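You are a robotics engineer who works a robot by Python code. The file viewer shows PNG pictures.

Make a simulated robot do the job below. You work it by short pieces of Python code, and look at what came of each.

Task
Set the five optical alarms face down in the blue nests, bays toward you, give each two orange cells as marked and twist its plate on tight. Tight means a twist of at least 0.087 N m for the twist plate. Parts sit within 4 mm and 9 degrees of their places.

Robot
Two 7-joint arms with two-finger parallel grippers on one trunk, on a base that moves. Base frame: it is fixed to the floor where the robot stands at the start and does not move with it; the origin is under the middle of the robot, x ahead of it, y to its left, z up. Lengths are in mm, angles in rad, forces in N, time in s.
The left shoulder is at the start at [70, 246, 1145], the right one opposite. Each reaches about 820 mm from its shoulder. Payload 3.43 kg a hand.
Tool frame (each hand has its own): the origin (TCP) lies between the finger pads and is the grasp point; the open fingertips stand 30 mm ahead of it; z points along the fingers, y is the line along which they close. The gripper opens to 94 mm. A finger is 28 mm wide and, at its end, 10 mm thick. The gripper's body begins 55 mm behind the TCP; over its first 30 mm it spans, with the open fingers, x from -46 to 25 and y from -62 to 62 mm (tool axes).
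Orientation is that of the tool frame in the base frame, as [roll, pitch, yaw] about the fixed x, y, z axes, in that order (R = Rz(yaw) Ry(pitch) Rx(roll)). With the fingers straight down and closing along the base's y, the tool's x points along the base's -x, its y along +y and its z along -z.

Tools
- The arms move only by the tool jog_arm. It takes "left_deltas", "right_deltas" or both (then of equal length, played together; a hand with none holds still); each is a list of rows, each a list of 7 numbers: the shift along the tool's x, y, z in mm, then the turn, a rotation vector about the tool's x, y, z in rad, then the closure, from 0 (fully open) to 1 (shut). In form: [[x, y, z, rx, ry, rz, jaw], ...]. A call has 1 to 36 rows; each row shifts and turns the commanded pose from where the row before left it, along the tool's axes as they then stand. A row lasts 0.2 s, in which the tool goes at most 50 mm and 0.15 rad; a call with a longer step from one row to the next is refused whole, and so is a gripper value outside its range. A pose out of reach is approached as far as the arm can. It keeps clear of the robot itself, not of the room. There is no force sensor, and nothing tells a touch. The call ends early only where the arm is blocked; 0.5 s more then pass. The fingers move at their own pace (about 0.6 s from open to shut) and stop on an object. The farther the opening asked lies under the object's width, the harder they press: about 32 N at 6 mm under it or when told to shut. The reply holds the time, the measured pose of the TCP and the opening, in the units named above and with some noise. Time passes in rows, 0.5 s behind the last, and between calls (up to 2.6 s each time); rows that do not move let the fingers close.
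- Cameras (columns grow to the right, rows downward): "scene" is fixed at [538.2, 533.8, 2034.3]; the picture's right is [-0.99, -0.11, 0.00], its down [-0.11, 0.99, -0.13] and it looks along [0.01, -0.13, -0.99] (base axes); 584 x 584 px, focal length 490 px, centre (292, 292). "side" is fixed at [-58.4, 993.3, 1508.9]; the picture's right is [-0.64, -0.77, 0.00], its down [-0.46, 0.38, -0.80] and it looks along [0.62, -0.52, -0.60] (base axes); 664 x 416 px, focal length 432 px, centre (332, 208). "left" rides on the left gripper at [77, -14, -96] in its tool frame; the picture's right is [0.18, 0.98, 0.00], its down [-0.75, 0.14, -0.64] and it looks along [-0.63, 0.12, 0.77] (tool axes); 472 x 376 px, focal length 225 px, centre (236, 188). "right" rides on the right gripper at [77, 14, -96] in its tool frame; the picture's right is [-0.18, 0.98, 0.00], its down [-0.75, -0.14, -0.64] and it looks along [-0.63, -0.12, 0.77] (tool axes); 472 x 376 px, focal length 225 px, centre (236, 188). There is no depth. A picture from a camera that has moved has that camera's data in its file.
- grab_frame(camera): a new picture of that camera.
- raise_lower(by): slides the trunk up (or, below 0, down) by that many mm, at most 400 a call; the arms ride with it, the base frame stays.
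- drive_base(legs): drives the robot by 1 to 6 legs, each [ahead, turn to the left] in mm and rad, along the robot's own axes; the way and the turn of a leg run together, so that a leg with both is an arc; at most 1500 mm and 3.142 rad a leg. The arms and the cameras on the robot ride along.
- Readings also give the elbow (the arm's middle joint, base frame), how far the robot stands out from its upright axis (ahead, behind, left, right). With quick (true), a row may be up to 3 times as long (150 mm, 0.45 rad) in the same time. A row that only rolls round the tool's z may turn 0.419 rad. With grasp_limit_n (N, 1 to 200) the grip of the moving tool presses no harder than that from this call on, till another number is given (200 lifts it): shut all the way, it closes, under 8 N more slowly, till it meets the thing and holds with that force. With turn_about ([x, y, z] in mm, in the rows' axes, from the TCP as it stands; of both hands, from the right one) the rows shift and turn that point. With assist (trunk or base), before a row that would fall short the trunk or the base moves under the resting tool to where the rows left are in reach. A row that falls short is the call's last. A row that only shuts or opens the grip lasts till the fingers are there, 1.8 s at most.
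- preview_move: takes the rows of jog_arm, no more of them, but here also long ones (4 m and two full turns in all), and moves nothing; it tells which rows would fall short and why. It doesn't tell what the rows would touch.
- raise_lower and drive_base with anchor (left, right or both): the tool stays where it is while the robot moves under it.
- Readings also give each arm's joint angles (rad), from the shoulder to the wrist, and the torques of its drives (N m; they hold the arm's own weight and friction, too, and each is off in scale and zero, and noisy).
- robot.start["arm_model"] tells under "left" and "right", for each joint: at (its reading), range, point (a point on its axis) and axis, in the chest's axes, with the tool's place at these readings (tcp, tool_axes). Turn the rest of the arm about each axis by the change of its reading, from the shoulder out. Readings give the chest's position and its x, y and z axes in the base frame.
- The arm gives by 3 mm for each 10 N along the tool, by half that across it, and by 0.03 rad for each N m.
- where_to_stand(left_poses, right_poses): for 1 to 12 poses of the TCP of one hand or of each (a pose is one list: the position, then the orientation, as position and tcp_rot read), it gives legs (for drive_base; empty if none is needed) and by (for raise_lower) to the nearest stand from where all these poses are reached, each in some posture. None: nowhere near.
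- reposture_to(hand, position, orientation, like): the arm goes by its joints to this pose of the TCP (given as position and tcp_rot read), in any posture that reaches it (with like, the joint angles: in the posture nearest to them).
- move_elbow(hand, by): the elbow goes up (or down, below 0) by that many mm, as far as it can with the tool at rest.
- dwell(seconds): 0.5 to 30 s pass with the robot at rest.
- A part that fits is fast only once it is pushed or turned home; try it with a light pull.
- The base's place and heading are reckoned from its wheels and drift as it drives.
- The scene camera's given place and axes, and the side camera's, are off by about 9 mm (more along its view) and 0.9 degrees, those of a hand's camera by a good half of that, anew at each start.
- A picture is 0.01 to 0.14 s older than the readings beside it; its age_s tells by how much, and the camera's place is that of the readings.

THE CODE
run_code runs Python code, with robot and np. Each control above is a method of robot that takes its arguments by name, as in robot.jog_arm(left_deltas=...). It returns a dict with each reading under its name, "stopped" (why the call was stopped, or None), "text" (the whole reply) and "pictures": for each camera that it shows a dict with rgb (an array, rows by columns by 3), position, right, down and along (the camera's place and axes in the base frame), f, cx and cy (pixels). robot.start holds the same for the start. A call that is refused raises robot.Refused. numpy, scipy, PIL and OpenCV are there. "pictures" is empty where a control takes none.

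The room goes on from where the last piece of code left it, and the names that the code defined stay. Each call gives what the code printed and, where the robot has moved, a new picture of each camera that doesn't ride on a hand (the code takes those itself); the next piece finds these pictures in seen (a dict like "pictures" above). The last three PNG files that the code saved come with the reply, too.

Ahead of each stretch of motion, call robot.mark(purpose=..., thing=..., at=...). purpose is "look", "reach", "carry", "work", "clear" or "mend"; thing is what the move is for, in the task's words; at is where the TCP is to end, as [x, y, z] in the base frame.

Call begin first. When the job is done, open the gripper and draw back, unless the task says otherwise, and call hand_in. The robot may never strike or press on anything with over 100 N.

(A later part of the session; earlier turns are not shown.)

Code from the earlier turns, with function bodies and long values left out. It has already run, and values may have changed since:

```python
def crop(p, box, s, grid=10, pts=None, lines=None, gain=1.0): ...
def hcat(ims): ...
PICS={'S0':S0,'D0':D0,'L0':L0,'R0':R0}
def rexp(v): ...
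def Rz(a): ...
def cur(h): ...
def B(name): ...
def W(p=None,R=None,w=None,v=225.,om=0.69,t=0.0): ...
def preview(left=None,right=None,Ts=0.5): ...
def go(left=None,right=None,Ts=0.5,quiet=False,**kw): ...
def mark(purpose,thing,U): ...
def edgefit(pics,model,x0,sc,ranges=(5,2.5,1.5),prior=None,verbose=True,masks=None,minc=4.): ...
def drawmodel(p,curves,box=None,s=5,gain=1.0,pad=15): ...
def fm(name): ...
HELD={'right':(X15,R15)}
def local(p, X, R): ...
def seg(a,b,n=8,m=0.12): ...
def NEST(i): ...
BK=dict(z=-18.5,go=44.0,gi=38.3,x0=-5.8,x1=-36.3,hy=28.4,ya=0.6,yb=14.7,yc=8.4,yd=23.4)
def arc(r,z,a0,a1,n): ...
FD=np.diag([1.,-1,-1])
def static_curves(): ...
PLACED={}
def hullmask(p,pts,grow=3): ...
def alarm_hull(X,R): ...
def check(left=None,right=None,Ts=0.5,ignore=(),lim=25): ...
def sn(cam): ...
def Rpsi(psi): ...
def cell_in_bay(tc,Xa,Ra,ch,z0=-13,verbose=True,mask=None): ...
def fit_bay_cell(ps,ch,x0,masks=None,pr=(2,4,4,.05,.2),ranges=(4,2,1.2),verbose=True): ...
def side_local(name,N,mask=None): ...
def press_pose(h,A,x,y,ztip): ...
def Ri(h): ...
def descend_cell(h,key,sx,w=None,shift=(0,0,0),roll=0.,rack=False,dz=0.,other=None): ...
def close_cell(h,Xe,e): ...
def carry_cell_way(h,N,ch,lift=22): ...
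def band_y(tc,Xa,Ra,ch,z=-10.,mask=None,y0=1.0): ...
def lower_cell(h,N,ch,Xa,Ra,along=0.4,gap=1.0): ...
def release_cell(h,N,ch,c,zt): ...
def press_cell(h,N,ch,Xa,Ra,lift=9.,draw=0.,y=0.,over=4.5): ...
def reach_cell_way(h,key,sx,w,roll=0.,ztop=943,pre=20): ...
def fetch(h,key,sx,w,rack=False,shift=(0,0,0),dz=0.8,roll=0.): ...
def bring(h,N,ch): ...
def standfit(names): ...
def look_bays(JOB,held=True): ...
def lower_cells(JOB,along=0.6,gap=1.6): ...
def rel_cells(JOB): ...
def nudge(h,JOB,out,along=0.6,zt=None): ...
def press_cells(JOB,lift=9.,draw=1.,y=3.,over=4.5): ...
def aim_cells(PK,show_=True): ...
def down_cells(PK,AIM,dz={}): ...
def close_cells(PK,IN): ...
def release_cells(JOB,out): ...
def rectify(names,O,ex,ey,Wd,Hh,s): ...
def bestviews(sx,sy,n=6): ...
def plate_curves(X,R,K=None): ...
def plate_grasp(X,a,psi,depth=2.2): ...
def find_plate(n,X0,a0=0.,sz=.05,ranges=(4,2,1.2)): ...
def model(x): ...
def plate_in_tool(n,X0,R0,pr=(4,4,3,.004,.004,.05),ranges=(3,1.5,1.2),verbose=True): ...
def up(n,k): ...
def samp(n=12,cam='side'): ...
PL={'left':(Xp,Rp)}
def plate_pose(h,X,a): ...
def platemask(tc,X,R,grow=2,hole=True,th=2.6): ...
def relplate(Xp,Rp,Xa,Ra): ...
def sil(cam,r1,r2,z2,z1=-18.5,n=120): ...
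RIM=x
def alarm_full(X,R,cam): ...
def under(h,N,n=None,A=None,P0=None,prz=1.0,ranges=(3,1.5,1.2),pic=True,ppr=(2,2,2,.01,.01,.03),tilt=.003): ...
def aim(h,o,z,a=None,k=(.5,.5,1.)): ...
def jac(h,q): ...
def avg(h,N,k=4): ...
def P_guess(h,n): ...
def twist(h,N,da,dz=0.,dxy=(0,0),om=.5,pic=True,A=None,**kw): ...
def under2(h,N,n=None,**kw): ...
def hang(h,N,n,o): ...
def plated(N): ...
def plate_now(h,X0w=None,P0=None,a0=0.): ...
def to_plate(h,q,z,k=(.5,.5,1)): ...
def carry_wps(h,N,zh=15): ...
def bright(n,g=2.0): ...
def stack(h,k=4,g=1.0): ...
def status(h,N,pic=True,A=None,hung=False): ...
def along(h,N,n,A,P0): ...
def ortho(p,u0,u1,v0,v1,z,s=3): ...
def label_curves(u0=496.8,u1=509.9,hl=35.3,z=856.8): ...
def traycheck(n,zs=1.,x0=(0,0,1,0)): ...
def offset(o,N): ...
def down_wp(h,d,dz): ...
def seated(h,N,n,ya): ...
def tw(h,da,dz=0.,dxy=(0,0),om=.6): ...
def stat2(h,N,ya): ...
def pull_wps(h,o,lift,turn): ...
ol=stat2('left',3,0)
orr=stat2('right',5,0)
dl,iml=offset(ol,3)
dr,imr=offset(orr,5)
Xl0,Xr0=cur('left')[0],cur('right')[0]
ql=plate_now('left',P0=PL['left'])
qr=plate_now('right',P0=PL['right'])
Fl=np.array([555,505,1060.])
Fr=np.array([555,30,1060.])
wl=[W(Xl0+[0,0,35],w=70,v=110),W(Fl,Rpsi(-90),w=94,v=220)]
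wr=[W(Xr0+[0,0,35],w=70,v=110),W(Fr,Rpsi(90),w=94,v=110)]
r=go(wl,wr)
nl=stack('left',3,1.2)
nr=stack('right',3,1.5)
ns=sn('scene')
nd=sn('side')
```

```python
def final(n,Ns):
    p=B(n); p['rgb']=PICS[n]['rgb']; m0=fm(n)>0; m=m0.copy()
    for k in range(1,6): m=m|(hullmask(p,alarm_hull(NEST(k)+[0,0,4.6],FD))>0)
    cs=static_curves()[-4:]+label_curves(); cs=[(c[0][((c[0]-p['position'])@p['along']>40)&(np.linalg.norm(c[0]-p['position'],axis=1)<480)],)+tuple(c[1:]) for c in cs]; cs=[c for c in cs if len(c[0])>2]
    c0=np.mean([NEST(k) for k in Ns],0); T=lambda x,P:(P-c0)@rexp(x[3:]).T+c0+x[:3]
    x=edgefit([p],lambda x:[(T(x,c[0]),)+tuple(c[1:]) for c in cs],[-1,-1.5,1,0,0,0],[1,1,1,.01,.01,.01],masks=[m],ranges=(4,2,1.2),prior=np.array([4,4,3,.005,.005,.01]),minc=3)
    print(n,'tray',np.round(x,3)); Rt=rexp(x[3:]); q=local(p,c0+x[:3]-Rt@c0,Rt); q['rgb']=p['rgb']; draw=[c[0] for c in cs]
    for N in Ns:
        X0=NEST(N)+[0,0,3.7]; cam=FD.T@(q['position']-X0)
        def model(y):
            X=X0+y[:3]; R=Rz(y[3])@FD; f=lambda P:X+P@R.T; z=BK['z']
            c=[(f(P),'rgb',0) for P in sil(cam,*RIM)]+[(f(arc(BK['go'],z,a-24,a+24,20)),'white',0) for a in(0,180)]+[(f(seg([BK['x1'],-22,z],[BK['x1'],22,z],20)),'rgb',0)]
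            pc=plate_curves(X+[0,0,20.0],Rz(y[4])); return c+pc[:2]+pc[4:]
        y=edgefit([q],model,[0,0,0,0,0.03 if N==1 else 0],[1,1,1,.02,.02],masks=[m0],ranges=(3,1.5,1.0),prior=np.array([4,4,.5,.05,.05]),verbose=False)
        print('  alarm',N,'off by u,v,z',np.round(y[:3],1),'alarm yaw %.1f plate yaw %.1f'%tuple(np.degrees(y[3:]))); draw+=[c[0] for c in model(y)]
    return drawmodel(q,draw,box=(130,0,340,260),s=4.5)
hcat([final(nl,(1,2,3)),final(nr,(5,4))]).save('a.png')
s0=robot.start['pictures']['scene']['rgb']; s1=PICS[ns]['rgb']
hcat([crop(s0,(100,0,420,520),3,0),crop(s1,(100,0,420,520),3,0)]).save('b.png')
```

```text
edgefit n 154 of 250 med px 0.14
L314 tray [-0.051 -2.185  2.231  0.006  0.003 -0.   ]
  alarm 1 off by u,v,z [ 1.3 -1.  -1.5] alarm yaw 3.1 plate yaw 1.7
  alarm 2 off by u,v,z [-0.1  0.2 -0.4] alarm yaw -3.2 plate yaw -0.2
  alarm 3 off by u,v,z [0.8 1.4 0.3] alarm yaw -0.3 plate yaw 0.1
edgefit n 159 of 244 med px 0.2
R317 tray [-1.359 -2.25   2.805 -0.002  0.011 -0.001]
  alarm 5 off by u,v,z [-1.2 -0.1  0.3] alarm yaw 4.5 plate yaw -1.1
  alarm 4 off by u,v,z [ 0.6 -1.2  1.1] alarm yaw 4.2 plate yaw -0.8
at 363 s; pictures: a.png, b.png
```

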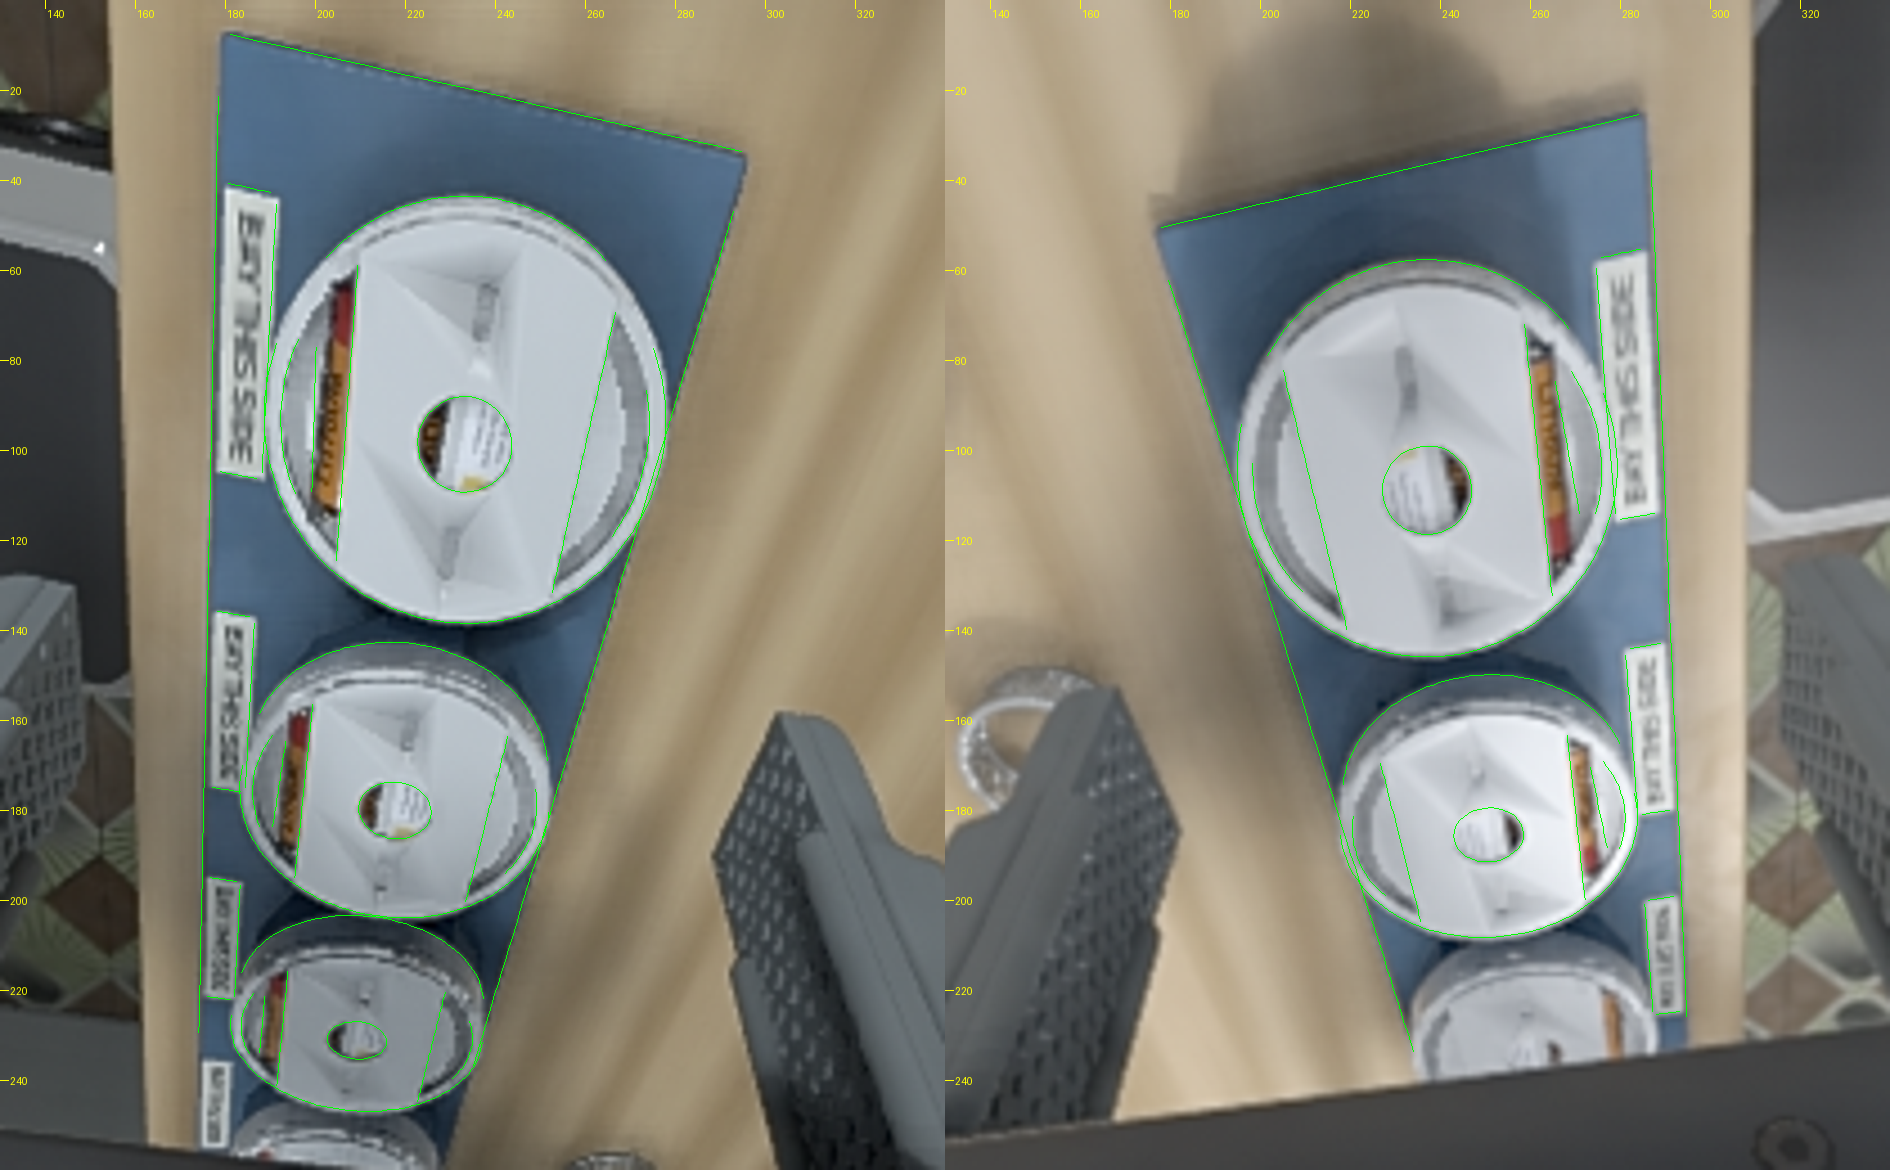

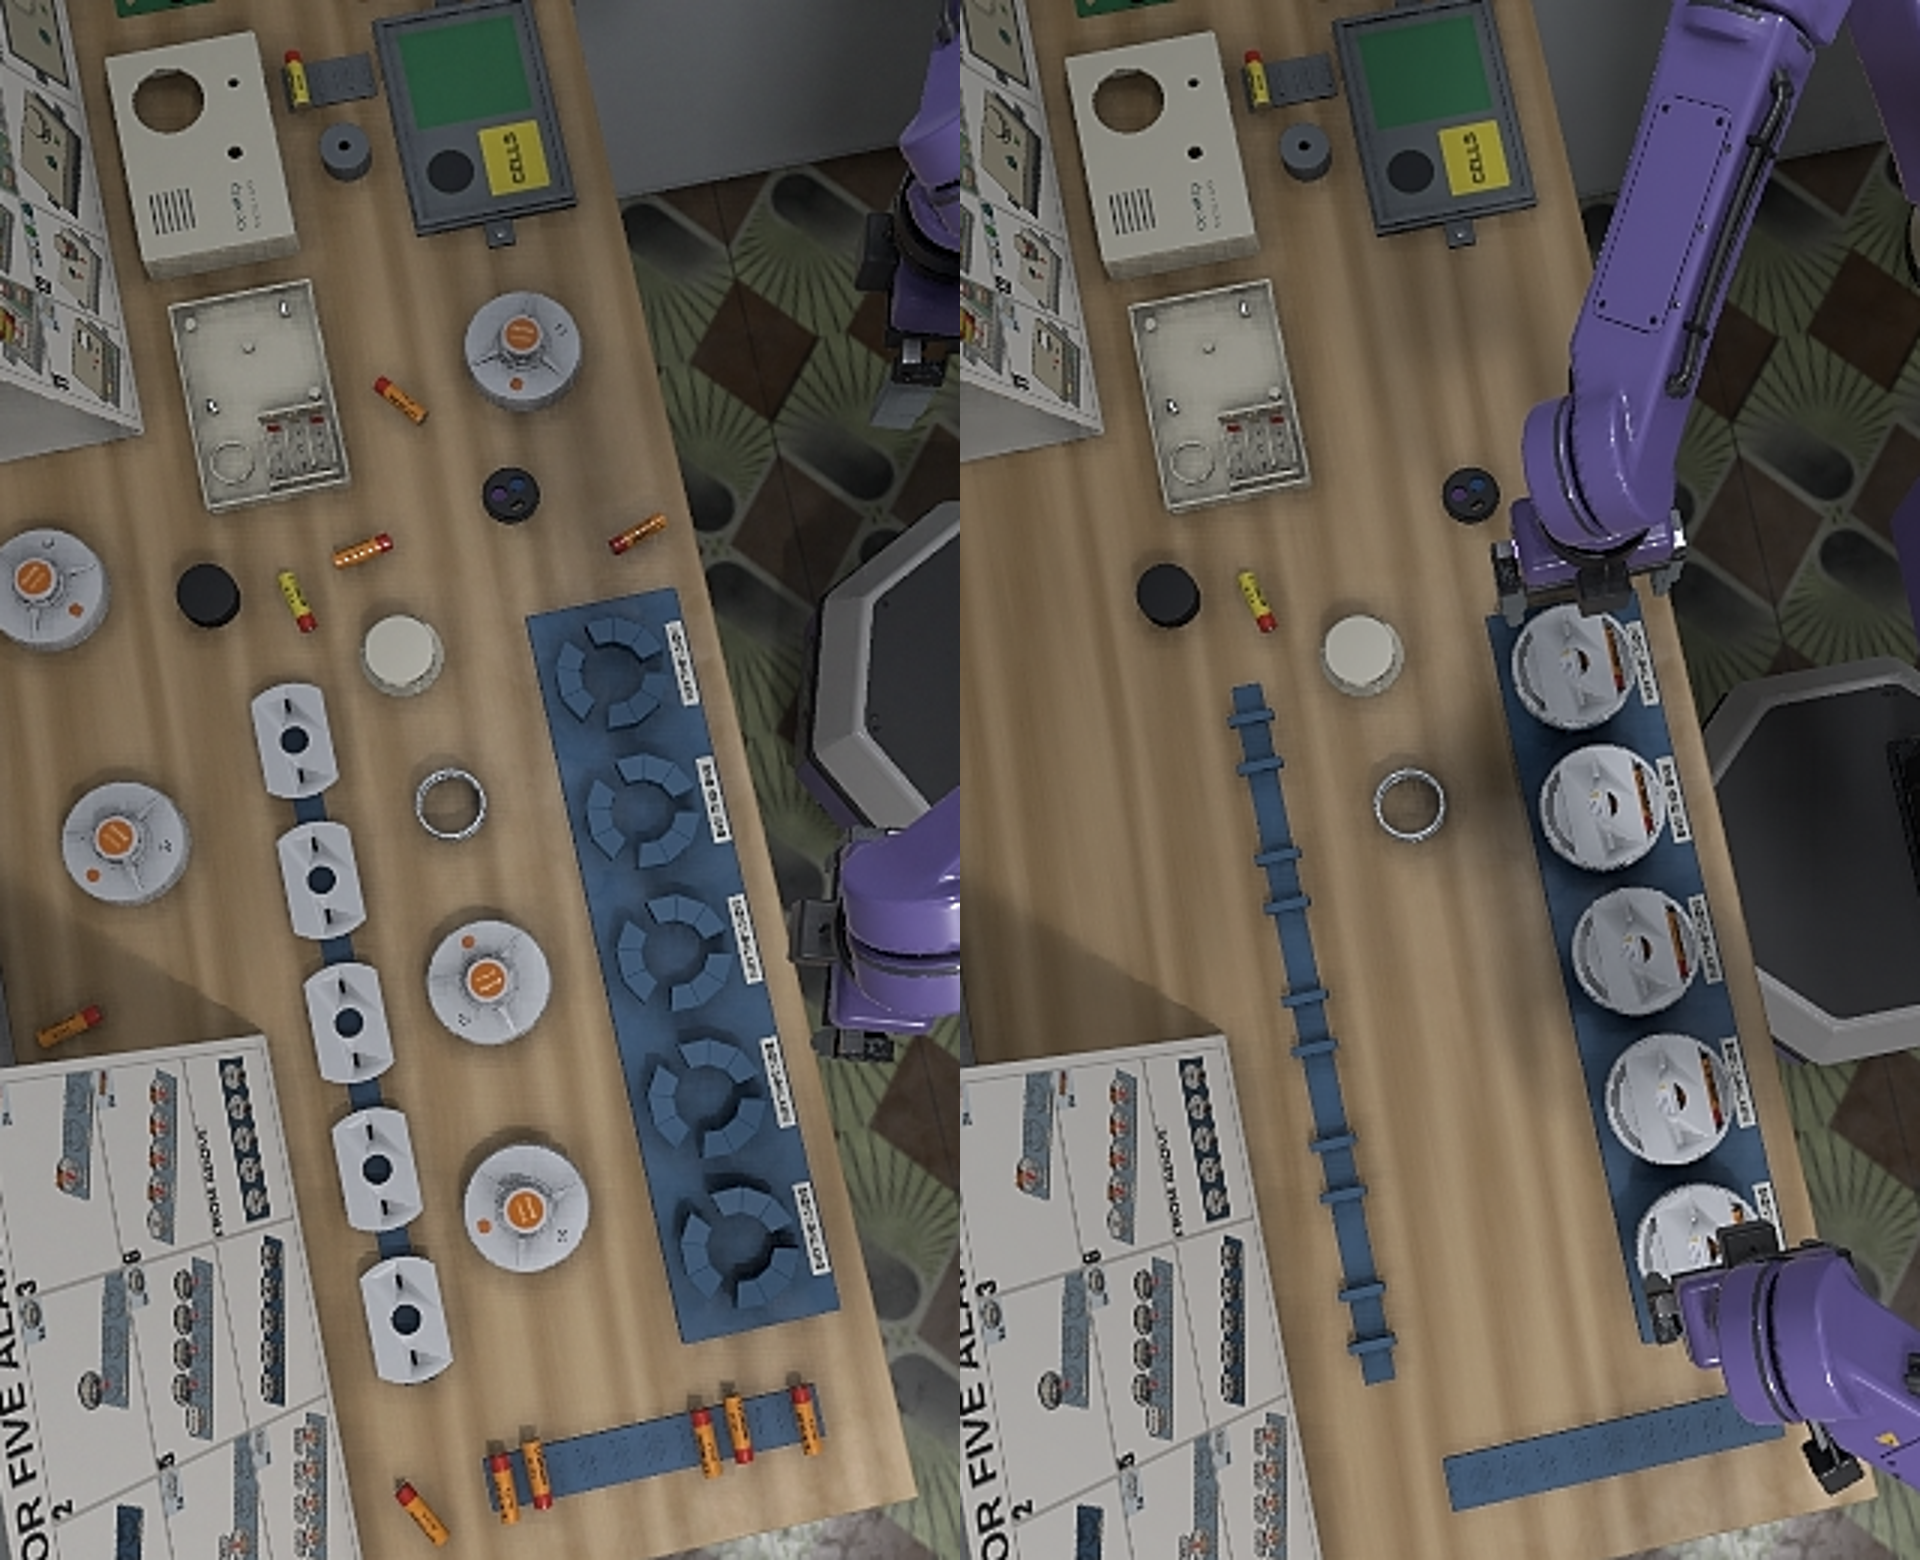

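Request:
hand_in()

```text
Handed in.
```

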